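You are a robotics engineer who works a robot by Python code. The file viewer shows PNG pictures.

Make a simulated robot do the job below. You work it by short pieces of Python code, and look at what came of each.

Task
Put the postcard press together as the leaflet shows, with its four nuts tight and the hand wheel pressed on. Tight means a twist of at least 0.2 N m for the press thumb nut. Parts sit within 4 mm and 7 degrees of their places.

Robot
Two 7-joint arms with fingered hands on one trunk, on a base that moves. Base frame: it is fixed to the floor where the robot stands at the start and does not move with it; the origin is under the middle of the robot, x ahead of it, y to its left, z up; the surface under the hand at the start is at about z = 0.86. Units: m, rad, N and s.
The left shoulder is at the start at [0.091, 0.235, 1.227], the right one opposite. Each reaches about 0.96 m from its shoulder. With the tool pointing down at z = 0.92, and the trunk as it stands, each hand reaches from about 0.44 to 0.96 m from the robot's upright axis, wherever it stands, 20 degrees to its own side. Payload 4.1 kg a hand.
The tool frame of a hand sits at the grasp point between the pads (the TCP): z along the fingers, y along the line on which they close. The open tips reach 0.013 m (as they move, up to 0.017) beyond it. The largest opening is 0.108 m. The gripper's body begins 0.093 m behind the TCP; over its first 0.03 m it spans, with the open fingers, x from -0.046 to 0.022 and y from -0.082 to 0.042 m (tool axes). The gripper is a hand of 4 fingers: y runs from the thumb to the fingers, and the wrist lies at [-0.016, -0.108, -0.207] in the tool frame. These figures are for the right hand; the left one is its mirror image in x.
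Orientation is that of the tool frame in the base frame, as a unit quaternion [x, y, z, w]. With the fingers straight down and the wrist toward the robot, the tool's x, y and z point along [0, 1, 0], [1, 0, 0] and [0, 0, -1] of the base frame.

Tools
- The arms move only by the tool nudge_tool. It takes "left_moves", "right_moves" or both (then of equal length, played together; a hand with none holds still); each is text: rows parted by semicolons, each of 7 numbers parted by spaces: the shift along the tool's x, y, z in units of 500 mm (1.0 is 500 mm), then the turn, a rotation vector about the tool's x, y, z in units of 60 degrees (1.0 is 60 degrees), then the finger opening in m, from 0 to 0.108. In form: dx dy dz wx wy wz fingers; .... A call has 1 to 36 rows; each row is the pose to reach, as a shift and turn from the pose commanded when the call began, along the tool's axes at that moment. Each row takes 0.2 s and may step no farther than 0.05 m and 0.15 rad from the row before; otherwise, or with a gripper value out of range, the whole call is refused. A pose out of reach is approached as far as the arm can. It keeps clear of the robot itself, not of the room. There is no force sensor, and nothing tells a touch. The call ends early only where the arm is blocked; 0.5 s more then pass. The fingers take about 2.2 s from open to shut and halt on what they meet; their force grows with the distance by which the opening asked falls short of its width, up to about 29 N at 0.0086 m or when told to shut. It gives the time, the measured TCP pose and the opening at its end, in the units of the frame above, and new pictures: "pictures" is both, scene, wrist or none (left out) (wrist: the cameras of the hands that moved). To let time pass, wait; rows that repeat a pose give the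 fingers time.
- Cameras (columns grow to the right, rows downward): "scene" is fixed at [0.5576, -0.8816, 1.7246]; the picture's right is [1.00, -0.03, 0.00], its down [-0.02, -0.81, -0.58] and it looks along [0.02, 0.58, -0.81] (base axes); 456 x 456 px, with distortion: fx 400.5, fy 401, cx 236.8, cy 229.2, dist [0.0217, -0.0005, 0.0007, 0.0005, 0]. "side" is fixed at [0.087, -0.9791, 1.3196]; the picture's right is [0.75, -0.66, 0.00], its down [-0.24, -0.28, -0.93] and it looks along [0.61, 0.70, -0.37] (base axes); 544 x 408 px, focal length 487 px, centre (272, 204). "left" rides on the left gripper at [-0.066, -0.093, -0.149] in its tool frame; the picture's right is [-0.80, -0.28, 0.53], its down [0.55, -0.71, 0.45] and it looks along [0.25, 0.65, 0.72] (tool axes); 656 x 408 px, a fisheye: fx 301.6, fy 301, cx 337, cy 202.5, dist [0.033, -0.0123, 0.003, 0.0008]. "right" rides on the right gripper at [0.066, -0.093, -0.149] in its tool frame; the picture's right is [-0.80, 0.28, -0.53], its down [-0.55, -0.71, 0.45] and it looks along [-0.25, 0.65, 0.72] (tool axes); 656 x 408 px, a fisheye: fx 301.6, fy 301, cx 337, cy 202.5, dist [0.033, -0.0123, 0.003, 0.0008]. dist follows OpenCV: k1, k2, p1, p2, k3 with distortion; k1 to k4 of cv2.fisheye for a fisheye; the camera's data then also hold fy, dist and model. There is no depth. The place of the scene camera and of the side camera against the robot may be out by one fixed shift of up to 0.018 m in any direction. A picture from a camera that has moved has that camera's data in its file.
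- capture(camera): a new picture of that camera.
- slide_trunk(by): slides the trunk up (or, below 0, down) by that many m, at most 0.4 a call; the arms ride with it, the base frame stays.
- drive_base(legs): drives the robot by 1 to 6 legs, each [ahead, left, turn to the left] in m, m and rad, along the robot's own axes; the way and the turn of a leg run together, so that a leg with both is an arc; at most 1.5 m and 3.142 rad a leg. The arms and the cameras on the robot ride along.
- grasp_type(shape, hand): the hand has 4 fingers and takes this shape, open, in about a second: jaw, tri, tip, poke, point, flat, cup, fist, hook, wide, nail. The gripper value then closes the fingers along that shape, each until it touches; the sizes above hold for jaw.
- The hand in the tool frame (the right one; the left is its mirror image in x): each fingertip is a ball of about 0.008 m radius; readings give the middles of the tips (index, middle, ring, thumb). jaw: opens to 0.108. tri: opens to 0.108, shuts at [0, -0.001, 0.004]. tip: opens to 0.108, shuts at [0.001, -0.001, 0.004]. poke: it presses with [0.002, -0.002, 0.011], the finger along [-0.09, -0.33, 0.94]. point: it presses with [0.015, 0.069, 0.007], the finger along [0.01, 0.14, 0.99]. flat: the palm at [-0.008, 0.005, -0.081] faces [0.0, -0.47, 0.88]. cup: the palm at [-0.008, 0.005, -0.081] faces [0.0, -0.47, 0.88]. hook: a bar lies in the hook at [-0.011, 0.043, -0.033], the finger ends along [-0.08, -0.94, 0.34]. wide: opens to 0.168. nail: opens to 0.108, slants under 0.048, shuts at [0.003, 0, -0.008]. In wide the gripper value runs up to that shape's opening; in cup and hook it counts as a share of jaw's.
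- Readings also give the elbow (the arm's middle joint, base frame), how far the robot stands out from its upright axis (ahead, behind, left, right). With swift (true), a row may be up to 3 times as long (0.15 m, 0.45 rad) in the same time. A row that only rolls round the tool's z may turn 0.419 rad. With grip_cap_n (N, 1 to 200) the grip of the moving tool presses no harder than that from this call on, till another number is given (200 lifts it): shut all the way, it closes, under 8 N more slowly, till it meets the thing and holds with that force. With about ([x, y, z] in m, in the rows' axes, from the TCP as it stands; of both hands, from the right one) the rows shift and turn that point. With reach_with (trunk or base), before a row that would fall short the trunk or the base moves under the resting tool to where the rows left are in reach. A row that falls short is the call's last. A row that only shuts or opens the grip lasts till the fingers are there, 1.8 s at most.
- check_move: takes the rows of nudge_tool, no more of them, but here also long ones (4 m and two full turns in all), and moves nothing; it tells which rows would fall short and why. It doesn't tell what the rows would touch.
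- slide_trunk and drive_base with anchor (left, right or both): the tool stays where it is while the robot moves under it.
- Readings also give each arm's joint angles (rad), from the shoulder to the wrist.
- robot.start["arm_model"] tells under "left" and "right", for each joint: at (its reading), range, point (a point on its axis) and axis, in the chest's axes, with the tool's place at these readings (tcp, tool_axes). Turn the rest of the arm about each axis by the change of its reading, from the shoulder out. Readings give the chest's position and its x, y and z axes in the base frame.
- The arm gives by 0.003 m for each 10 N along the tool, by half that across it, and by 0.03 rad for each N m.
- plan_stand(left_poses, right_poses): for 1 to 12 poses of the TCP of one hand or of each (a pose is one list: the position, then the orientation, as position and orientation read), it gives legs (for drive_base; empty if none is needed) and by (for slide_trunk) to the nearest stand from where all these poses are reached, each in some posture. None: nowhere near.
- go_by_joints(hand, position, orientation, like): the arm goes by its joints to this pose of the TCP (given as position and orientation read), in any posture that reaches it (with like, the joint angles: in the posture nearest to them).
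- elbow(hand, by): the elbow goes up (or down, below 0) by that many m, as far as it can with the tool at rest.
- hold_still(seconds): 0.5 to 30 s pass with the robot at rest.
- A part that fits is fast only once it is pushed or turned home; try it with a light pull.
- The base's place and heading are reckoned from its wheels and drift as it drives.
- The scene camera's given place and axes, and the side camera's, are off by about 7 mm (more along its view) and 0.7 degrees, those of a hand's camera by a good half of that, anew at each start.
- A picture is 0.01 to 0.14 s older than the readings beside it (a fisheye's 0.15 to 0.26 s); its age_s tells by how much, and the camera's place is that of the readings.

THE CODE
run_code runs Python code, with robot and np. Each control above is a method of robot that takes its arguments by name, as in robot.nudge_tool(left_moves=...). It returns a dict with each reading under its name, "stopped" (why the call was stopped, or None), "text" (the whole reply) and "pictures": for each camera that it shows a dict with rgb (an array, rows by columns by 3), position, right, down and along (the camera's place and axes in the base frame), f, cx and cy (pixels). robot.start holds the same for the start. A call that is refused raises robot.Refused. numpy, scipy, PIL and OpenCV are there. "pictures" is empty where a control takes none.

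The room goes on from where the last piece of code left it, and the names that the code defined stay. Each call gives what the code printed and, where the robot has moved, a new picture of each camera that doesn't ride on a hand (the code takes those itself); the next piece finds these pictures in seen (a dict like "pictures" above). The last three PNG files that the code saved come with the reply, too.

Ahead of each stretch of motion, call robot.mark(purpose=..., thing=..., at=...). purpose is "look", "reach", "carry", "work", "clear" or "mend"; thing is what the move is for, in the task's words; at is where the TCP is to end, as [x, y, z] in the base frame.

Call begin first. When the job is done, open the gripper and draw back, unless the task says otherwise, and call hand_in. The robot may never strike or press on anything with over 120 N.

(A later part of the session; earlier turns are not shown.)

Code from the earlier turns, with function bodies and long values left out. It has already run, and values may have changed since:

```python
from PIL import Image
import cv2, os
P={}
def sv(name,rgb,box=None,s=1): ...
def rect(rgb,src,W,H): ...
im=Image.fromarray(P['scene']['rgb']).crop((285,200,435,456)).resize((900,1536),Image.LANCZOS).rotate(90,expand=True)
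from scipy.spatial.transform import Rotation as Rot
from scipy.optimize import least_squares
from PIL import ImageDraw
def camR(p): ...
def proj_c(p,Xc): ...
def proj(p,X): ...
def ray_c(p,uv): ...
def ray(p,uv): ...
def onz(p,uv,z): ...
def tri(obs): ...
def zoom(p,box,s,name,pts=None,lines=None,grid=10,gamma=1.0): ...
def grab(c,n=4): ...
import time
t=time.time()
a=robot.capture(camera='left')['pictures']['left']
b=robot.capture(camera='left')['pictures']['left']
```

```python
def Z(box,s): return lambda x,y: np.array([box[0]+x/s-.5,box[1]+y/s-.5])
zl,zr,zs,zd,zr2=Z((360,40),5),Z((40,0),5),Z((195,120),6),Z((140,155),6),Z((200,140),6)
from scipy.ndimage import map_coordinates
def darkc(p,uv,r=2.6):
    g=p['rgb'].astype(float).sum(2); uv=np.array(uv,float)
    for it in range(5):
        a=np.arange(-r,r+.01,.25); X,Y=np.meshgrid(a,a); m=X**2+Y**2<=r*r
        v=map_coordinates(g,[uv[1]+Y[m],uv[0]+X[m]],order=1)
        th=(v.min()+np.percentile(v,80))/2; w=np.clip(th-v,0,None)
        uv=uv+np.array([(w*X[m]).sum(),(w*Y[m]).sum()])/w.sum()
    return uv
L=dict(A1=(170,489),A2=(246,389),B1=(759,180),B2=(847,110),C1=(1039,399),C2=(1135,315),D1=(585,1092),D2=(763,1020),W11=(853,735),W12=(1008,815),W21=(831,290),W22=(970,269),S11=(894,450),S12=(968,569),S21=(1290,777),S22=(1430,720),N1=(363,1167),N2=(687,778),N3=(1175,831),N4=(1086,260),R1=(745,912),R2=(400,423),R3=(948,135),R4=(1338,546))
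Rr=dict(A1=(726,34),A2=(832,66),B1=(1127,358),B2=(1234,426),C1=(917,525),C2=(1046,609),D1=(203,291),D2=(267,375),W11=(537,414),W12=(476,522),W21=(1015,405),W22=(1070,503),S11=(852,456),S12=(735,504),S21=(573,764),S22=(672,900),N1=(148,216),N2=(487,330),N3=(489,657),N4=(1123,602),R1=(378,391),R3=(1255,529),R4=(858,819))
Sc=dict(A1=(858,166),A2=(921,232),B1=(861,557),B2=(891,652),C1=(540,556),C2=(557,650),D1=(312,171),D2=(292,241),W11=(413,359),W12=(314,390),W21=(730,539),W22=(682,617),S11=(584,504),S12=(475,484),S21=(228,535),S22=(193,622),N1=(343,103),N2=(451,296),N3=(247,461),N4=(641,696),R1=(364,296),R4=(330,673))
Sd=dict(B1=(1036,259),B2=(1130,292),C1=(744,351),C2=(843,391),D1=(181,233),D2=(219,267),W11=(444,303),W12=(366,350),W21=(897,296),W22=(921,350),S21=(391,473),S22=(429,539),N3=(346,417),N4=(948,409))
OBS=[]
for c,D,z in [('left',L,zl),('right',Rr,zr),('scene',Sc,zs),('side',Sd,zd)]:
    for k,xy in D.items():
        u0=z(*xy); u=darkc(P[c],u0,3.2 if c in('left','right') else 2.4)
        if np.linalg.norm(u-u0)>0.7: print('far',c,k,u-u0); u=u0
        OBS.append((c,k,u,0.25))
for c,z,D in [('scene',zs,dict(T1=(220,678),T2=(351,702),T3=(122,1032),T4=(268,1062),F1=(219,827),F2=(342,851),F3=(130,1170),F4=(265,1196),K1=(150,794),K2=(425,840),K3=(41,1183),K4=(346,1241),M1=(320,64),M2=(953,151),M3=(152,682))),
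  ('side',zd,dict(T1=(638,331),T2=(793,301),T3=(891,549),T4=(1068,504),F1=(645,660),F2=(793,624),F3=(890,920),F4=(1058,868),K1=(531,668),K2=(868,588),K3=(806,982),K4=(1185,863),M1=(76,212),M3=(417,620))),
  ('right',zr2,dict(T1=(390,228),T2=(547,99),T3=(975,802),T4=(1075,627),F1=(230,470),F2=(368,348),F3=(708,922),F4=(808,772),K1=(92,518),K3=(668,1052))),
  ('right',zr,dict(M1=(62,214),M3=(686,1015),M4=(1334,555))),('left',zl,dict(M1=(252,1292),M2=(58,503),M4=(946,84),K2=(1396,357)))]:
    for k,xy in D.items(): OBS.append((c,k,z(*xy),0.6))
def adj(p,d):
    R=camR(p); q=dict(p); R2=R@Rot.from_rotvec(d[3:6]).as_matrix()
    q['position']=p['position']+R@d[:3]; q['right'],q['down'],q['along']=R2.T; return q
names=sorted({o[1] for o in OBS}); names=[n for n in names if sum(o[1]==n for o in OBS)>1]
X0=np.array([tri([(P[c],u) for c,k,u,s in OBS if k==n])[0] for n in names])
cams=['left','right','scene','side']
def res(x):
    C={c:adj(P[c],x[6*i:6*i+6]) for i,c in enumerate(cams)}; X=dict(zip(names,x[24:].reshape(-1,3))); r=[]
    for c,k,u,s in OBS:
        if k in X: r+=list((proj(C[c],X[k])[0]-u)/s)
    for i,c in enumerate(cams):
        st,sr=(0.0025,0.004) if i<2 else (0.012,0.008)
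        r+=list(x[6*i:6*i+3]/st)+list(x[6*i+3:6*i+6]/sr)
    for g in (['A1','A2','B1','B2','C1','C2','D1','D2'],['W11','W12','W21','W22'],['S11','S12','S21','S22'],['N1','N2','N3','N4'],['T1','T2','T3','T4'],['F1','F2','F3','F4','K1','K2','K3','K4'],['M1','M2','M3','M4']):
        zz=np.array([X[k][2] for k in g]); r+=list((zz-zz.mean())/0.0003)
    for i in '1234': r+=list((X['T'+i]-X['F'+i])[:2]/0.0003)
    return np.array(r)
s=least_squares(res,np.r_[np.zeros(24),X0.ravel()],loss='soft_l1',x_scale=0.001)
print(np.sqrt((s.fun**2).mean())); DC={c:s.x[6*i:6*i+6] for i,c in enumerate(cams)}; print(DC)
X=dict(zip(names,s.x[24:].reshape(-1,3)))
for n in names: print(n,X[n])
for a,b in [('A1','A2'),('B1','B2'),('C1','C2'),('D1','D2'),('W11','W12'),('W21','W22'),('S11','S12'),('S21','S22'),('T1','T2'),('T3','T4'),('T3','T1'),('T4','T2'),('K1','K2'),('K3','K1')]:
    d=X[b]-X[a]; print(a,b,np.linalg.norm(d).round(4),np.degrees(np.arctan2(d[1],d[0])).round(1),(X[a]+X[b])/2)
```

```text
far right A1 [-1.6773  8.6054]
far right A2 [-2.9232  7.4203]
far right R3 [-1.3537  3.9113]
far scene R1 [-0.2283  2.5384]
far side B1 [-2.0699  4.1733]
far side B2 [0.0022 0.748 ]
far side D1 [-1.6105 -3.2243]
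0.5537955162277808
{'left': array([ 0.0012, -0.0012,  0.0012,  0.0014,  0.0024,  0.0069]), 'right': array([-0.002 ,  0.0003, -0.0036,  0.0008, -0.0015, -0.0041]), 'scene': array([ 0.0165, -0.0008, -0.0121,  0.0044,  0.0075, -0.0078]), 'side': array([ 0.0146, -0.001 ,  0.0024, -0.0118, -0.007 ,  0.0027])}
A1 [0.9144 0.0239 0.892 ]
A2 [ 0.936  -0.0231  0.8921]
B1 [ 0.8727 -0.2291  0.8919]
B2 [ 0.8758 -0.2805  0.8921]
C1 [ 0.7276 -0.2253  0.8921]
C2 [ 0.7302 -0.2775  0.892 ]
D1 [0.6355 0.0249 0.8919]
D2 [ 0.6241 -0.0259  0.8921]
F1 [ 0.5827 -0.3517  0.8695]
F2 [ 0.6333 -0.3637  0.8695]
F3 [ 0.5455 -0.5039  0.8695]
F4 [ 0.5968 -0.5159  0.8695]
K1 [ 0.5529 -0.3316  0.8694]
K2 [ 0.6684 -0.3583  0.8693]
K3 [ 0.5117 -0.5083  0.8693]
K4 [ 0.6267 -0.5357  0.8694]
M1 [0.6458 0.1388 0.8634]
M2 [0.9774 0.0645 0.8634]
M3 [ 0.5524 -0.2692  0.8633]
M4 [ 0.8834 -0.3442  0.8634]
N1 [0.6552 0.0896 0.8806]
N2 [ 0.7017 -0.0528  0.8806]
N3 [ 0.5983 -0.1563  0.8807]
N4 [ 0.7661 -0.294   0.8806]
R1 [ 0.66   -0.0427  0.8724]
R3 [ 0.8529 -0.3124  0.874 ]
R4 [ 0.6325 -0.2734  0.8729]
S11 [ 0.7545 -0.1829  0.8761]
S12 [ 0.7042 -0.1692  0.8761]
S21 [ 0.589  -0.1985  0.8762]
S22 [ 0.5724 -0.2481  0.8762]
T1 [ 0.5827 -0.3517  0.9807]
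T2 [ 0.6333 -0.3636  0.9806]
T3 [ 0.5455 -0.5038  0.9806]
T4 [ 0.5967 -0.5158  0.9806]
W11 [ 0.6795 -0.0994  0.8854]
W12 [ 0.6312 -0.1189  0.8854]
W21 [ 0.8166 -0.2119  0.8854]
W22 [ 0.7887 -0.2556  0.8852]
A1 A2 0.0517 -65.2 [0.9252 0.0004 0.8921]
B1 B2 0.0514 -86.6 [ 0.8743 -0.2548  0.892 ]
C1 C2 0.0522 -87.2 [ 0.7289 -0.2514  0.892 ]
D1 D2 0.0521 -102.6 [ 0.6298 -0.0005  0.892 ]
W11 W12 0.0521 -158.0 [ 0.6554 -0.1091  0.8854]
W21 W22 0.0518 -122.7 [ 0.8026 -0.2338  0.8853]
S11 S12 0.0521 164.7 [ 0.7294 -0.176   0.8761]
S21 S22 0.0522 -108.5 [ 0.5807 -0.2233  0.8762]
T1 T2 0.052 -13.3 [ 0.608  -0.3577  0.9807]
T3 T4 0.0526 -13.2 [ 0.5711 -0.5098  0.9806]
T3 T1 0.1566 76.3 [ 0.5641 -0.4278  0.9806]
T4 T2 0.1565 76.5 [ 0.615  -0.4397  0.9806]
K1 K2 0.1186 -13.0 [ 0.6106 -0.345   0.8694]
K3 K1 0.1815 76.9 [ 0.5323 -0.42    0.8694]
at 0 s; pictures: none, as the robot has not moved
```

```python
C0={c:adj(P[c],DC[c]) for c in cams}
O=np.mean([X['T%d'%i] for i in (1,2,3,4)],0); O[2]=0
ang=np.radians(-13.3); E=Rot.from_euler('z',ang).as_matrix()
def t2b(v): return O+np.array(v,float)@E.T
def b2t(v): return (np.array(v,float)-O)@E
def ortho(p,z,box,res=0.0004,name=None,tf=None,step=0.02,gamma=1):
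    # picture: right = -e2, up = +e1
    a0,a1,b0,b1=box
    a=np.arange(a1,a0,-res); b=np.arange(b1,b0,-res); B,A=np.meshgrid(b,a)
    W=(tf or t2b)(np.stack([A.ravel(),B.ravel(),np.full(A.size,z)],1)); uv=proj(p,W).astype(np.float32)
    img=cv2.remap(p['rgb'],uv[:,0].reshape(A.shape),uv[:,1].reshape(A.shape),cv2.INTER_CUBIC)
    if gamma!=1: img=(255*(img/255.)**gamma).astype(np.uint8)
    im=Image.fromarray(img); d=ImageDraw.Draw(im)
    for v in np.arange(np.ceil(a0/step)*step,a1,step):
        y=(a1-v)/res; d.line([(0,y),(8,y)],fill=(255,255,0)); d.text((10,y-5),'%d'%round(v*1000),fill=(255,255,0))
    for v in np.arange(np.ceil(b0/step)*step,b1,step):
        x=(b1-v)/res; d.line([(x,0),(x,8)],fill=(255,255,0)); d.text((x-8,10),'%d'%round(v*1000),fill=(255,255,0))
    if name: im.save(name)
    return im
for n in names: print(n,b2t(X[n]))
def T(*o): 
    x,e=tri([(C0[c],u) for c,u in o]); return b2t(x),e
print('bed near-right',T(('left',zl(647,949)),('right',zr(345,343)),('scene',zs(380,253))))
print('bed near-left',T(('left',zl(245,1107)),('right',zr(197,166)),('scene',zs(418,83))))
print('bed far-left',T(('left',zl(113,631)),('right',zr(610,42)),('scene',zs(795,130))))
print('dark near tip',T(('left',zl(647,657)),('right',zr(591,286)),('scene',zs(533,304)),('side',zd(518,240))))
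print('dark far tip',T(('left',zl(434,281)),('right',zr(966,170)),('scene',zs(938,362)),('side',zd(928,163))))
print('silver near tip',T(('left',zl(832,573)),('right',zr(693,386)),('scene',zs(514,403)),('side',zd(585,289))))
print('silver far tip',T(('left',zl(603,237)),('right',zr(1036,264)),('scene',zs(887,459)),('side',zd(968,214))))
print('leaflet top-left',T(('scene',(394,209.5)),('side',(385.5,110.7)),('right',(411,33.5))))
print('leaflet bottom-left',T(('scene',zs(618,889)),('side',zd(1088,553)),('right',zr(1283,800)),('left',zl(1254,209))))
print('leaflet bottom-right',b2t(onz(C0['side'],(511.5,368.5),0.86)))
print('table edge',b2t(onz(C0['right'],[(25,53),(345,406)],0.8595)),b2t(onz(C0['scene'],[(236,121),(124,455)],0.8595)))
ortho(C0['left'],0.88,(-0.1,0.3,0.13,0.6),name='a.png',res=0.00035)
ortho(C0['right'],0.88,(-0.1,0.3,0.13,0.6),name='b.png',res=0.00035)
```

```text
A1 [0.2108 0.5201 0.892 ]
A2 [0.2427 0.4794 0.8921]
B1 [0.2285 0.2643 0.8919]
B2 [0.2433 0.215  0.8921]
C1 [0.0864 0.2346 0.8921]
C2 [0.1009 0.1844 0.892 ]
D1 [-0.0608  0.4569  0.8919]
D2 [-0.0602  0.4048  0.8921]
F1 [-0.0256  0.0783  0.8695]
F2 [0.0265 0.0783 0.8695]
F3 [-0.0267 -0.0784  0.8695]
F4 [ 0.0259 -0.0783  0.8695]
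K1 [-0.0592  0.0909  0.8694]
K2 [0.0594 0.0915 0.8693]
K3 [-0.0586 -0.0905  0.8693]
K4 [ 0.0596 -0.0907  0.8694]
M1 [-0.077   0.5701  0.8634]
M2 [0.2628 0.5741 0.8634]
M3 [-0.074   0.1516  0.8633]
M4 [0.2653 0.1547 0.8634]
N1 [-0.0565  0.5244  0.8806]
N2 [0.0215 0.3965 0.8806]
N3 [-0.0553  0.272   0.8807]
N4 [0.1396 0.1766 0.8806]
R1 [-0.0214  0.3968  0.8724]
R3 [0.2283 0.1786 0.874 ]
R4 [0.0049 0.1659 0.8729]
S11 [0.1028 0.282  0.8761]
S12 [0.0508 0.2839 0.8761]
S21 [-0.0547  0.2288  0.8762]
S22 [-0.0594  0.1768  0.8762]
T1 [-0.0256  0.0783  0.9807]
T2 [0.0265 0.0783 0.9806]
T3 [-0.0267 -0.0783  0.9806]
T4 [ 0.0258 -0.0782  0.9806]
W11 [0.0106 0.3461 0.8854]
W12 [-0.0319  0.316   0.8854]
W21 [0.17   0.2681 0.8854]
W22 [0.1528 0.2192 0.8852]
bed near-right (array([-0.0196,  0.4271,  0.8716]), [array([-0.21, -0.21]), array([-0.05, -0.1 ]), array([-0.13,  0.12])])
bed near-left (array([-0.0222,  0.5578,  0.871 ]), [array([-0.14,  0.23]), array([ 0.28, -0.27]), array([-0.13,  0.14])])
bed far-left (array([0.1786, 0.563 , 0.8711]), [array([-0.23, -0.35]), array([-0.32, -0.26]), array([-0.09,  0.41])])
dark near tip (array([0.0619, 0.3925, 0.8875]), [array([-0.07,  0.23]), array([-0.07,  0.13]), array([0.02, 0.2 ]), array([ 0.05, -0.33])])
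dark far tip (array([0.2563, 0.3946, 0.8878]), [array([-0.1 ,  0.43]), array([ 0.1 , -0.04]), array([-0.06,  0.44]), array([-0.02, -0.51])])
silver near tip (array([0.0625, 0.3273, 0.8885]), [array([-0.03, -0.12]), array([0.12, 0.68]), array([ 0.23, -0.22]), array([-0.28, -0.1 ])])
silver far tip (array([0.2369, 0.3281, 0.8892]), [array([0.4, 0.3]), array([-0.22,  0.12]), array([0.43, 0.14]), array([-0.18, -0.39])])
leaflet top-left (array([0.2957, 0.1022, 1.1208]), [array([-0.53,  0.1 ]), array([0.49, 0.52]), array([ 0.14, -0.94])])
leaflet bottom-left (array([0.1434, 0.0887, 0.8624]), [array([0.25, 0.29]), array([-0.13, -0.25]), array([-0.23, -0.18]), array([0.29, 0.18])])
leaflet bottom-right [[ 0.1795 -0.3325  0.86  ]]
table edge [[-0.1317  0.5779  0.8595]
 [-0.1348 -0.214   0.8595]] [[-0.1258  0.6122  0.8595]
 [-0.1325 -0.3874  0.8595]]
at 0 s; pictures: a.png, b.png
```

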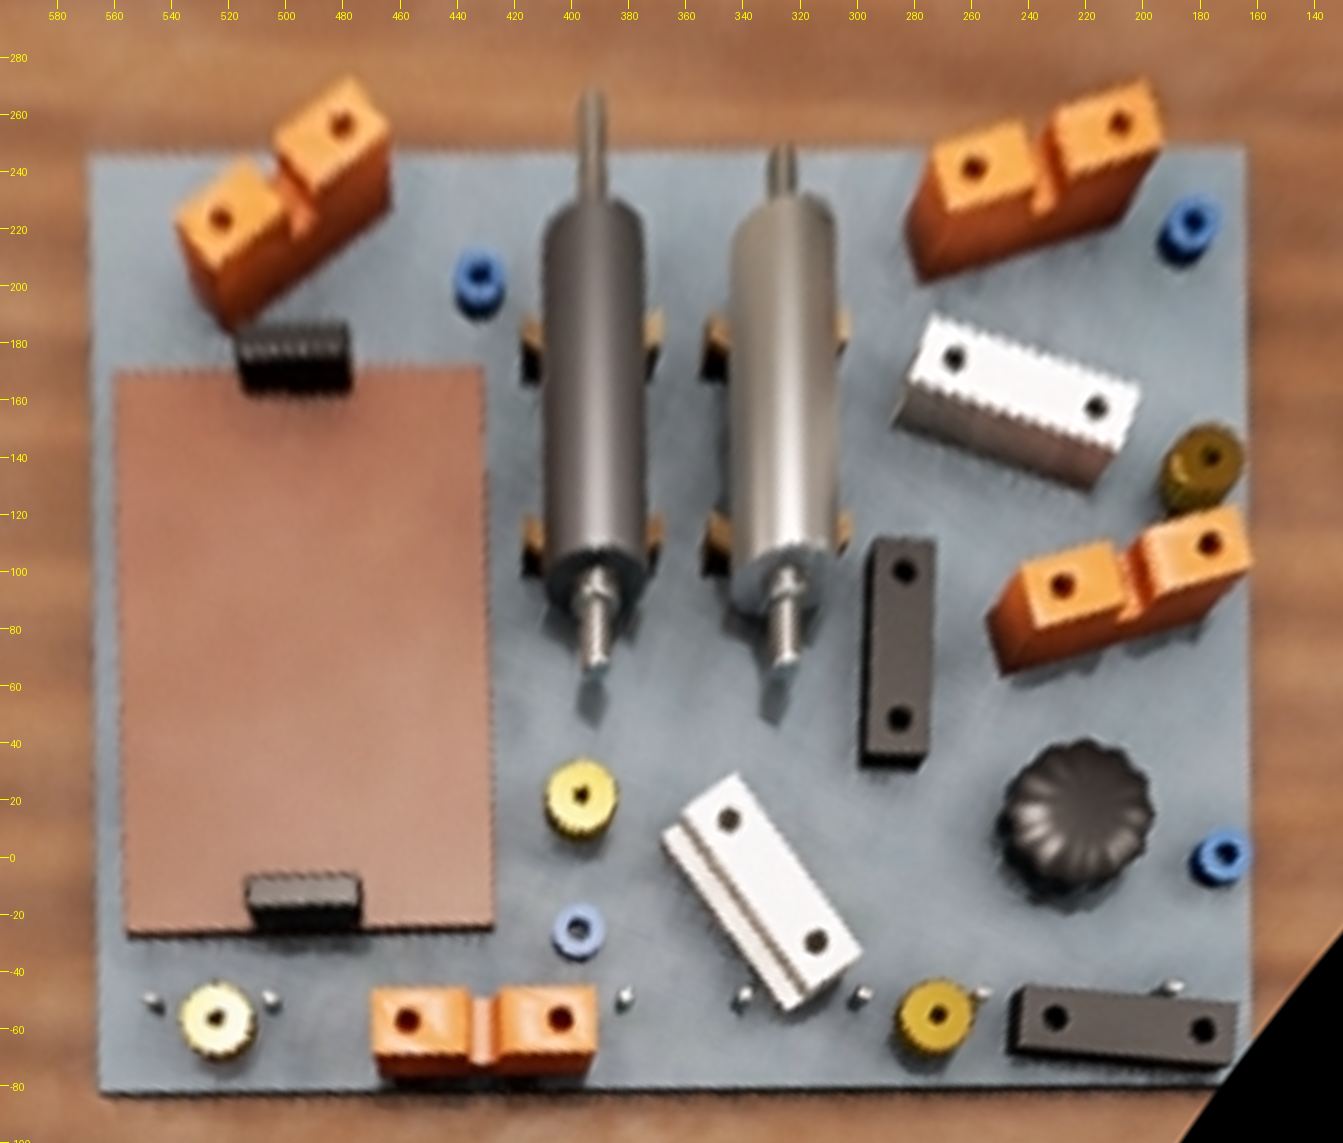

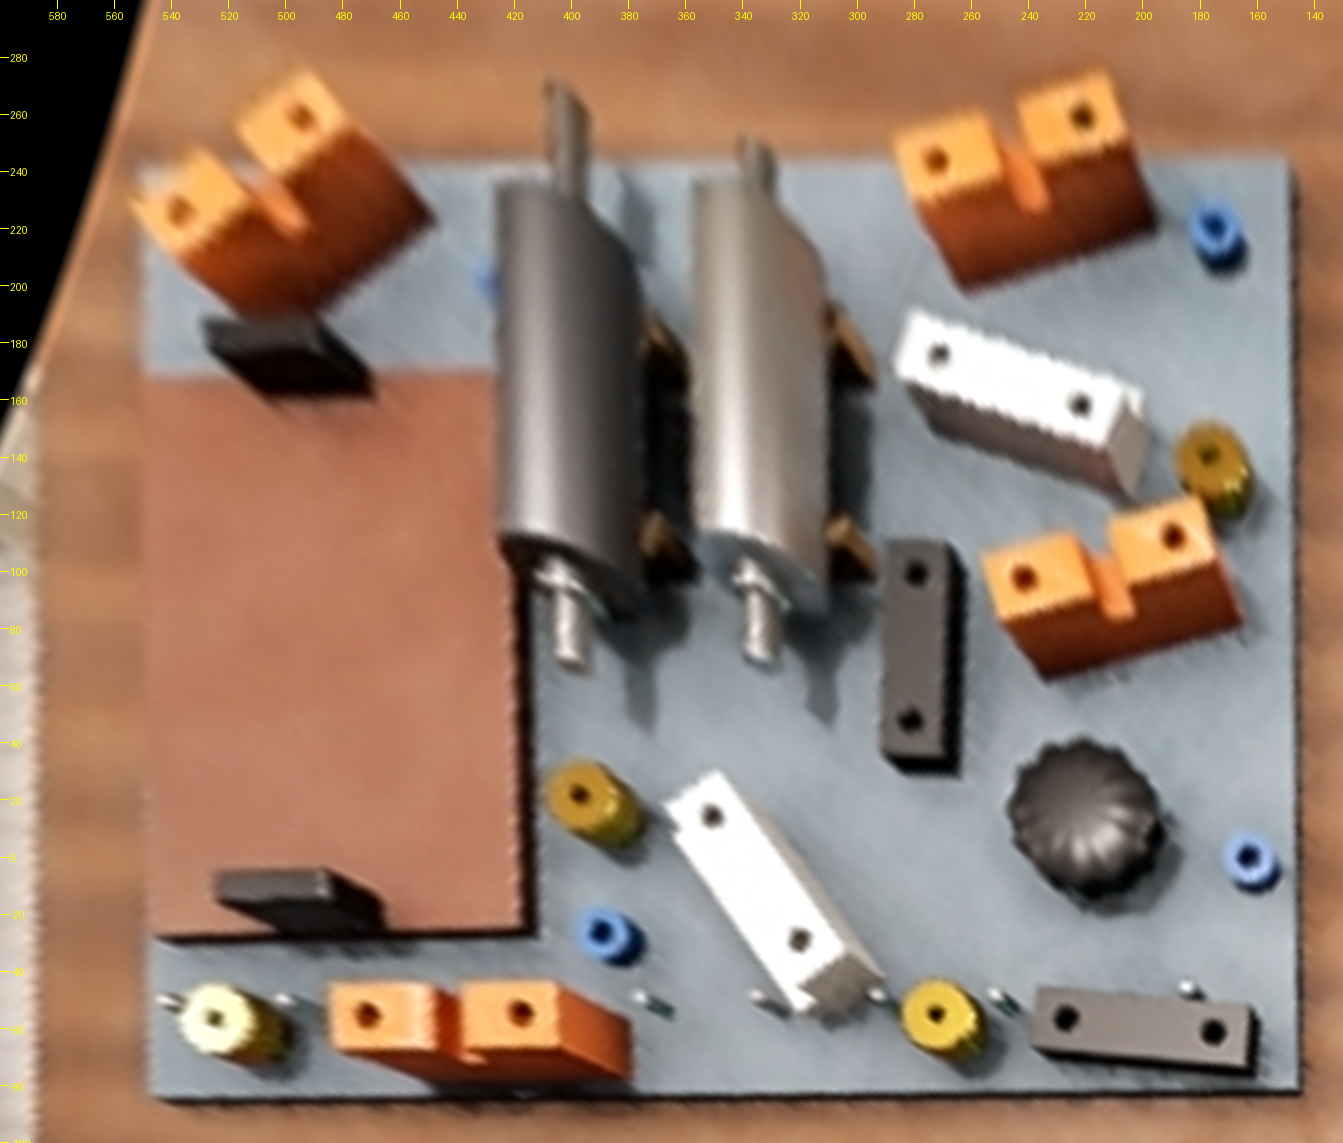

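```python
AM=robot.start['arm_model']
def fk(h,q):
    m=AM[h]; R=np.eye(3); t=np.zeros(3); pts=[]; axs=[]
    for i in range(7):
        a=np.array(m['axis'][i]); a/=np.linalg.norm(a); p=np.array(m['point'][i])
        pw=R@p+t; aw=R@a; pts.append(pw); axs.append(aw)
        K=np.array([[0,-a[2],a[1]],[a[2],0,-a[0]],[-a[1],a[0],0]]); d=q[i]-m['at'][i]
        Ri=np.eye(3)+np.sin(d)*K+(1-np.cos(d))*K@K
        t=R@(p-Ri@p)+t; R=R@Ri
    return R@np.array(m['tcp'])+t, R@np.array(m['tool_axes']).T, np.array(pts), np.array(axs)
def Rdown(yaw):
    y=np.array([np.cos(yaw),np.sin(yaw),0]); z=np.array([0,0,-1.]); return np.array([np.cross(y,z),y,z]).T
def ik(h,p,R,q0,it=60):
    rg=np.array(AM[h]['range']); q=np.array(q0,float); mid=rg.mean(1); hw=(rg[:,1]-rg[:,0])/2
    for k in range(it):
        pp,RR,pts,axs=fk(h,q)
        e=np.r_[p-pp,0.3*Rot.from_matrix(R@RR.T).as_rotvec()]
        J=np.vstack([np.cross(axs,pp-pts).T,0.3*axs.T])
        Jp=J.T@np.linalg.inv(J@J.T+1e-4*np.eye(6))
        g=-((q-mid)/hw)**5/hw*0.25
        dq=Jp@e+(np.eye(7)-Jp@J)@g*(k<it-10)
        n=np.abs(dq).max(); dq*=min(1,0.3/max(n,1e-9))
        q=np.clip(q+dq,rg[:,0],rg[:,1])
        if n<1e-4 and np.linalg.norm(e)<1e-4: break
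    return q,np.linalg.norm(e),np.min(np.minimum(q-rg[:,0],rg[:,1]-q)),pts
Q0={'left':np.array(robot.start['left_joint angles']),'right':np.array(robot.start['right_joint angles'])}
tasks={'right':[('C',.094,.21,.885,16),('B',.236,.24,.885,17),('Rp',0,-.078,.89,90),('Rp hi',0,-.078,1.03,90),('Lp hi',0,.078,1.03,90),('W2',.161,.244,.88,-19),('roll',.15,.393,.885,90),('roll2',.15,.327,.885,90),('rollP',0,0,.9,0),('bedN',-.015,.493,.88,90),('bedNP',-.095,0,1.02,90),('nut-30',-.026,-.078,.98,-30),('nut150',-.026,-.078,.98,150)],
 'left':[('D',-.06,.431,.885,0),('A',.227,.5,.885,38),('Lp',0,.078,.89,-90),('Lp hi',0,.078,1.03,-90),('W1',-.01,.331,.88,-55),('W1b',-.01,.331,.88,125),('bedF',.174,.497,.88,-90),('bedFP',.095,0,1.02,-90),('nut30',-.026,.078,.98,30),('nut-150',-.026,.078,.98,-150)]}
for st in [(-.55,.22,1.21),(-.52,.2,1.3),(-.56,.2,1.3)]:
    print('stand',st)
    for h in tasks:
        out=[]
        for n,a,b,z,psi in tasks[h]:
            q=Q0[h].copy()
            p=np.array([a-st[0]-.005,b-st[1],z-st[2]])
            for f in (0.33,0.66,1):
                q,e,mg,pts=ik(h,p,Rdown(np.radians(psi*f)),q,40)
            out.append('%s e%.0f m%.2f el%.2f'%(n,e*1000,mg,q[3]))
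        print(h,' | '.join(out))
```

```text
stand (-0.55, 0.22, 1.21)
right C e343 m0.00 el2.00 | B e470 m0.00 el1.68 | Rp e108 m0.00 el1.66 | Rp hi e0 m0.03 el1.62 | Lp hi e64 m0.00 el1.71 | W2 e465 m0.00 el1.95 | roll e534 m0.00 el1.58 | roll2 e482 m0.00 el1.56 | rollP e101 m0.00 el2.21 | bedN e540 m0.00 el1.92 | bedNP e0 m0.10 el2.03 | nut-30 e0 m0.03 el2.39 | nut150 e100 m0.00 el1.39
left D e0 m0.03 el2.48 | A e0 m0.57 el1.46 | Lp e0 m0.76 el1.75 | Lp hi e0 m0.69 el1.82 | W1 e0 m0.29 el2.22 | W1b e8 m0.00 el1.60 | bedF e0 m0.66 el1.09 | bedFP e0 m0.61 el1.20 | nut30 e0 m0.40 el1.87 | nut-150 e0 m0.55 el1.38
stand (-0.52, 0.2, 1.3)
right C e437 m0.00 el2.06 | B e537 m0.00 el1.74 | Rp e267 m0.00 el1.62 | Rp hi e21 m0.00 el1.77 | Lp hi e119 m0.00 el1.89 | W2 e542 m0.00 el2.04 | roll e602 m0.00 el1.67 | roll2 e548 m0.00 el1.69 | rollP e231 m0.00 el2.20 | bedN e620 m0.00 el1.97 | bedNP e5 m0.00 el2.15 | nut-30 e84 m0.00 el2.39 | nut150 e152 m0.00 el1.52
left D e0 m0.15 el2.36 | A e0 m0.64 el1.43 | Lp e0 m0.75 el1.77 | Lp hi e0 m0.58 el1.94 | W1 e0 m0.36 el2.15 | W1b e208 m0.00 el1.80 | bedF e0 m0.76 el1.08 | bedFP e0 m0.68 el1.38 | nut30 e0 m0.28 el1.93 | nut-150 e0 m0.69 el1.51
stand (-0.56, 0.2, 1.3)
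right C e453 m0.00 el1.96 | B e565 m0.00 el1.65 | Rp e235 m0.00 el1.68 | Rp hi e68 m0.00 el1.63 | Lp hi e153 m0.00 el1.76 | W2 e561 m0.00 el1.95 | roll e624 m0.00 el1.61 | roll2 e570 m0.00 el1.62 | rollP e242 m0.00 el2.10 | bedN e630 m0.00 el1.86 | bedNP e25 m0.00 el2.03 | nut-30 e99 m0.00 el2.28 | nut150 e191 m0.00 el1.40
left D e0 m0.24 el2.27 | A e0 m0.71 el1.22 | Lp e0 m0.83 el1.63 | Lp hi e0 m0.71 el1.80 | W1 e0 m0.46 el2.05 | W1b e173 m0.00 el1.64 | bedF e0 m0.65 el0.70 | bedFP e0 m0.60 el1.17 | nut30 e0 m0.40 el1.83 | nut-150 e0 m0.61 el1.33
at 0 s; pictures: none, as the robot has not moved
```

```python
print(fk('right',Q0['left'])[0],fk('left',Q0['left'])[0])
for st in [(-.55,.22,1.21),(-.56,.22,1.3),(-.58,.22,1.25)]:
    print('stand',st)
    for h in ['right']:
        out=[]
        for n,a,b,z,psi in tasks[h]:
            q=Q0['left'].copy()
            p=np.array([a-st[0]-.005,b-st[1],z-st[2]])
            for f in (0.33,0.66,1):
                q,e,mg,pts=ik(h,p,Rdown(np.radians(psi*f)),q,40)
            out.append('%s e%.0f m%.2f el%.2f'%(n,e*1000,mg,q[3]))
        print(h,' | '.join(out))
st=(-.56,.22,1.28)
for h,a,b,z in [('right',0,-.078,.98),('right',0,.078,.98),('left',0,.078,.98),('left',-.01,.331,.88),('right',-.01,.331,.88),('right',.161,.244,.88),('left',.161,.244,.88)]:
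    p=np.array([a-st[0]-.005,b-st[1],z-st[2]]); print(h,a,b)
    for sg in (1,-1):
        q=Q0['left'].copy(); s0=60 if h=='right' else -60
        for f in (0.3,.6,1): q,e,mg,pts=ik(h,p,Rdown(np.radians(s0*f)),q,40)
        last=None
        for psi in range(s0,s0+sg*260,sg*10):
            q,e,mg,pts=ik(h,p,Rdown(np.radians(psi)),q,30)
            if e>0.001: break
            last=(psi,q.round(2),(pts[3]+[st[0],st[1],st[2]]).round(2))
        print('   ',last)
```

```text
[ 0.583  -0.1065 -0.063 ] [ 0.5831  0.1083 -0.0632]
stand (-0.55, 0.22, 1.21)
right C e0 m0.62 el1.89 | B e0 m0.80 el1.26 | Rp e0 m0.61 el1.90 | Rp hi e0 m0.57 el1.95 | Lp hi e0 m0.43 el2.08 | W2 e0 m0.52 el1.50 | roll e0 m0.52 el0.88 | roll2 e0 m0.70 el1.10 | rollP e0 m0.17 el2.34 | bedN e0 m0.55 el1.45 | bedNP e0 m0.16 el2.35 | nut-30 e0 m0.01 el2.50 | nut150 e0 m0.31 el1.78
stand (-0.56, 0.22, 1.3)
right C e0 m0.81 el1.70 | B e0 m0.68 el1.02 | Rp e0 m0.76 el1.75 | Rp hi e0 m0.62 el1.90 | Lp hi e0 m0.49 el2.03 | W2 e0 m0.61 el1.27 | roll e10 m0.33 el0.53 | roll2 e0 m0.55 el0.79 | rollP e0 m0.36 el2.16 | bedN e0 m0.45 el1.26 | bedNP e0 m0.21 el2.31 | nut-30 e0 m0.15 el2.36 | nut150 e0 m0.40 el1.69
stand (-0.58, 0.22, 1.25)
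right C e0 m0.79 el1.72 | B e0 m0.69 el1.01 | Rp e0 m0.77 el1.74 | Rp hi e0 m0.67 el1.84 | Lp hi e0 m0.55 el1.97 | W2 e0 m0.60 el1.29 | roll e16 m0.27 el0.31 | roll2 e0 m0.54 el0.73 | rollP e0 m0.32 el2.19 | bedN e0 m0.48 el1.27 | bedNP e0 m0.25 el2.26 | nut-30 e0 m0.14 el2.37 | nut150 e0 m0.33 el1.64
right 0 -0.078
    (240, array([ 1.61,  0.94, -1.88,  1.91,  1.73, -1.64, -2.98]), array([-0.15, -0.2 ,  1.37]))
    (-90, array([ 1.52,  1.02, -1.81,  2.11,  1.34, -1.7 ,  2.99]), array([-0.17, -0.24,  1.35]))
right 0 0.078
    (250, array([ 1.7 ,  0.61, -1.84,  1.83,  1.82, -1.64, -2.91]), array([-0.1 , -0.08,  1.37]))
    (-70, array([ 1.65,  0.69, -1.86,  2.11,  1.34, -1.65,  2.98]), array([-0.11, -0.12,  1.36]))
left 0 0.078
    (90, array([ 1.93, -0.15, -1.94,  1.13,  2.06, -1.61,  3.  ]), array([-0.16,  0.24,  1.35]))
    (-250, array([ 1.71, -0.14, -1.65,  0.94,  1.91, -1.88, -3.  ]), array([-0.14,  0.26,  1.29]))
left -0.01 0.331
    (70, array([ 1.31,  0.56, -1.72,  1.95,  1.09, -1.81,  2.97]), array([-0.11,  0.55,  1.22]))
    (-260, array([ 1.57,  0.44, -1.94,  1.76,  1.63, -1.54, -2.95]), array([-0.09,  0.48,  1.3 ]))
right -0.01 0.331
    (250, array([ 1.53, -0.12, -1.73,  1.  ,  1.79, -1.77, -2.97]), array([-0.14,  0.16,  1.23]))
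    (-70, array([ 1.57, -0.02, -1.82,  1.39,  1.46, -1.66,  2.97]), array([-0.12,  0.13,  1.25]))
right 0.161 0.244
    (100, array([ 1.21,  0.24, -1.02,  0.77,  1.74, -1.19, -1.2 ]), array([-0.11, -0.  ,  1.17]))
    (-80, array([ 1.37, -0.17, -1.59,  0.45,  1.14, -1.65,  2.35]), array([-0.15,  0.16,  1.18]))
left 0.161 0.244
    (90, array([ 1.33, -0.05, -1.5 ,  0.58,  1.11, -1.75,  2.49]), array([-0.13,  0.33,  1.17]))
    (-110, array([ 1.23,  0.24, -0.97,  0.62,  1.77, -1.36, -1.47]), array([-0.11,  0.44,  1.17]))
at 0 s; pictures: none, as the robot has not moved
```

```python
tgt=t2b([-.55,.22,0]); print(tgt)
# one arc: integrate body-frame way with the turn
th=ang; V=np.array([[np.sin(th),-(1-np.cos(th))],[1-np.cos(th),np.sin(th)]])/th
leg=np.linalg.solve(V,tgt[:2]); print(leg)
robot.mark(purpose='reach',thing='stand square to the table, before the press and its parts',at=[float(v) for v in t2b([-.084,-.197,1.099])])
r=robot.drive_base(legs=[[float(leg[0]),float(leg[1]),float(th)]])
print(r['text']); ST=r
P1={c:grab(c,2) for c in ['left','right']}
sv('a.png',P1['left']['rgb'],s=2); sv('b.png',P1['right']['rgb'],s=2)
```

```text
[ 0.1049 -0.0931  0.    ]
[ 0.1152 -0.0805]
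clock: 1.9
left_position: [0.7028, -0.1305, 1.1458]
left_orientation: [0.787, 0.617, 0.001, -0.001]
left_width: 0.1075
left_shape: jaw
left_fingertips: [[-0.0086, 0.0604, 0.0036], [0.0104, 0.0625, 0.0045], [0.0279, 0.0622, 0.0], [0.0073, -0.0612, 0.002]]
left_joint angles: [1.276, 0.84, -0.81, 2.25, 1.045, -1.883, 1.435]
left_elbow: [0.6155, 0.2244, 1.2004]
right_position: [0.4589, -0.6091, 1.099]
right_orientation: [0.787, 0.617, 0.001, -0.001]
right_width: 0.1078
right_shape: jaw
right_fingertips: [[0.0087, 0.0607, 0.0043], [-0.0103, 0.0623, 0.0048], [-0.0274, 0.0616, -0.0005], [-0.0064, -0.0612, 0.0016]]
right_joint angles: [0.03, 2.557, -0.548, 2.424, 0.674, -0.136, 1.705]
right_elbow: [0.0829, -0.5623, 1.525]
trunk travel left (down, up): [-0.719, 0.221]
robot x, y, heading: [0.1058, -0.0972, -0.239]
stands out: [0.672, 0.289, 0.503, 0.545]
chest position: [0.1073, -0.0958, 1.2121]
chest axes: [[0.9713, -0.238, -0.0031], [0.238, 0.9713, 0.0008], [0.0028, -0.0016, 1.0]]
at 2 s; pictures: scene, side, a.png, b.png
```

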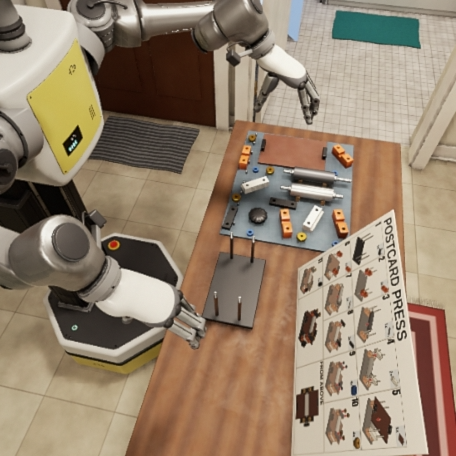

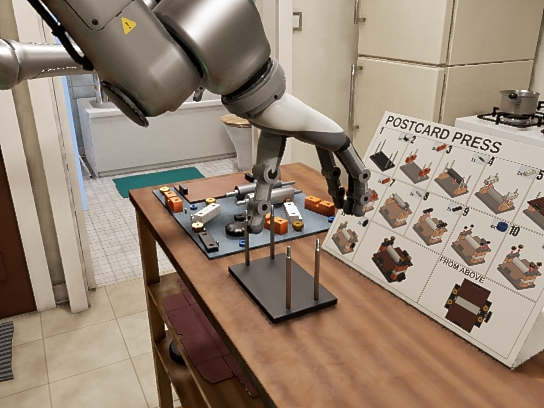

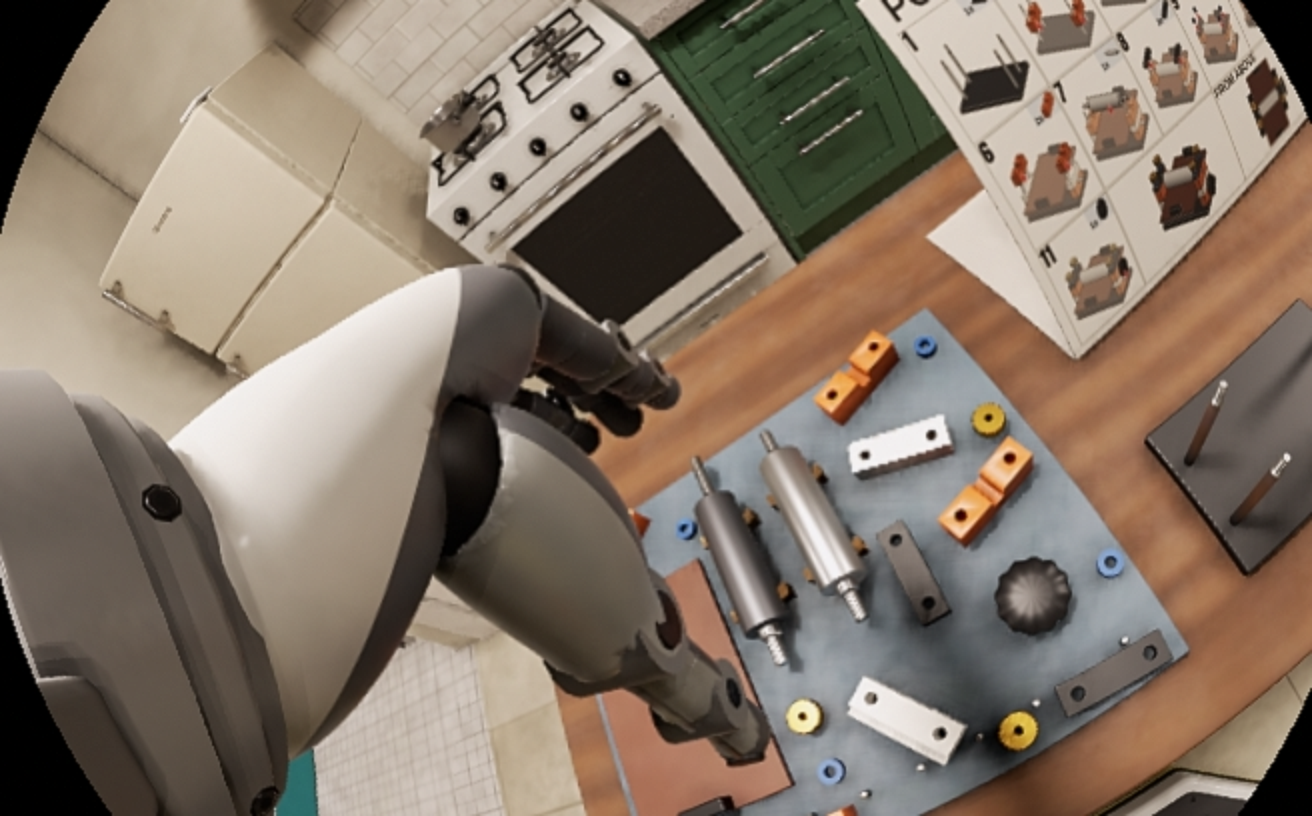

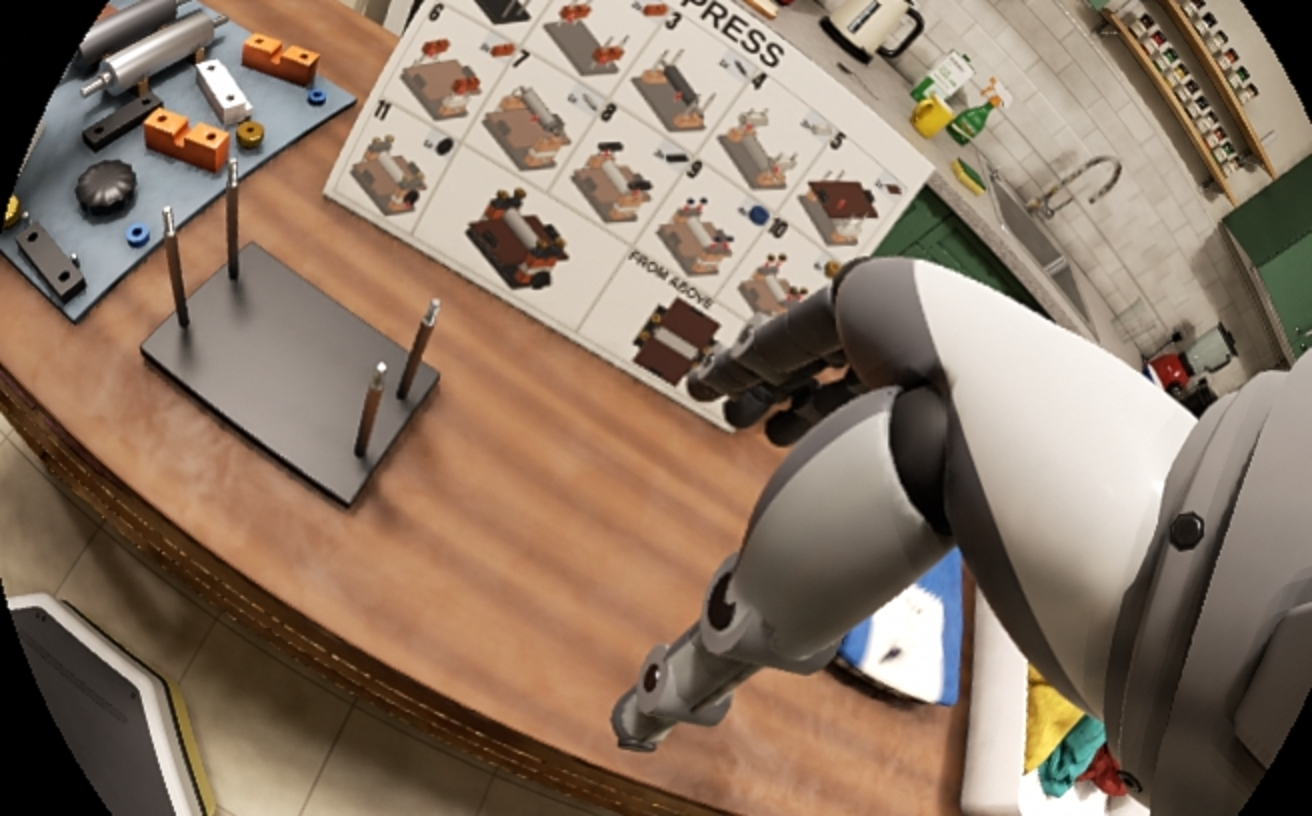

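```python
TL=np.array([0.2957,0.1022,1.1208]); BL=np.array([0.1434,0.0887,0.8624]); BR=np.array([0.1795,-0.3325,0.8624])
def leaf(p,u0,u1,v0,v1,W):
    H=int(W*(v1-v0)*0.30/((u1-u0)*0.423)); U,V=np.meshgrid(np.linspace(u0,u1,W),np.linspace(v0,v1,H))
    Wd=t2b(TL+U.reshape(-1,1)*(BR-BL)+V.reshape(-1,1)*(BL-TL)); uv=proj(p,Wd).astype(np.float32)
    return cv2.remap(p['rgb'],uv[:,0].reshape(U.shape),uv[:,1].reshape(U.shape),cv2.INTER_LANCZOS4)
pr=grab('right',5); C1r=adj(pr,DC['right'])
ps=adj(grab('side',4),DC['side'])
Image.fromarray(leaf(C1r,0,1,0.08,1,1500)).save('a.png')
Image.fromarray(leaf(ps,0.2,1,0.08,1,1400)).save('b.png')
zoom(P1['left'],(385,240,600,408),6,'c.png')
```

```text
at 2 s; pictures: a.png, b.png, c.png
```

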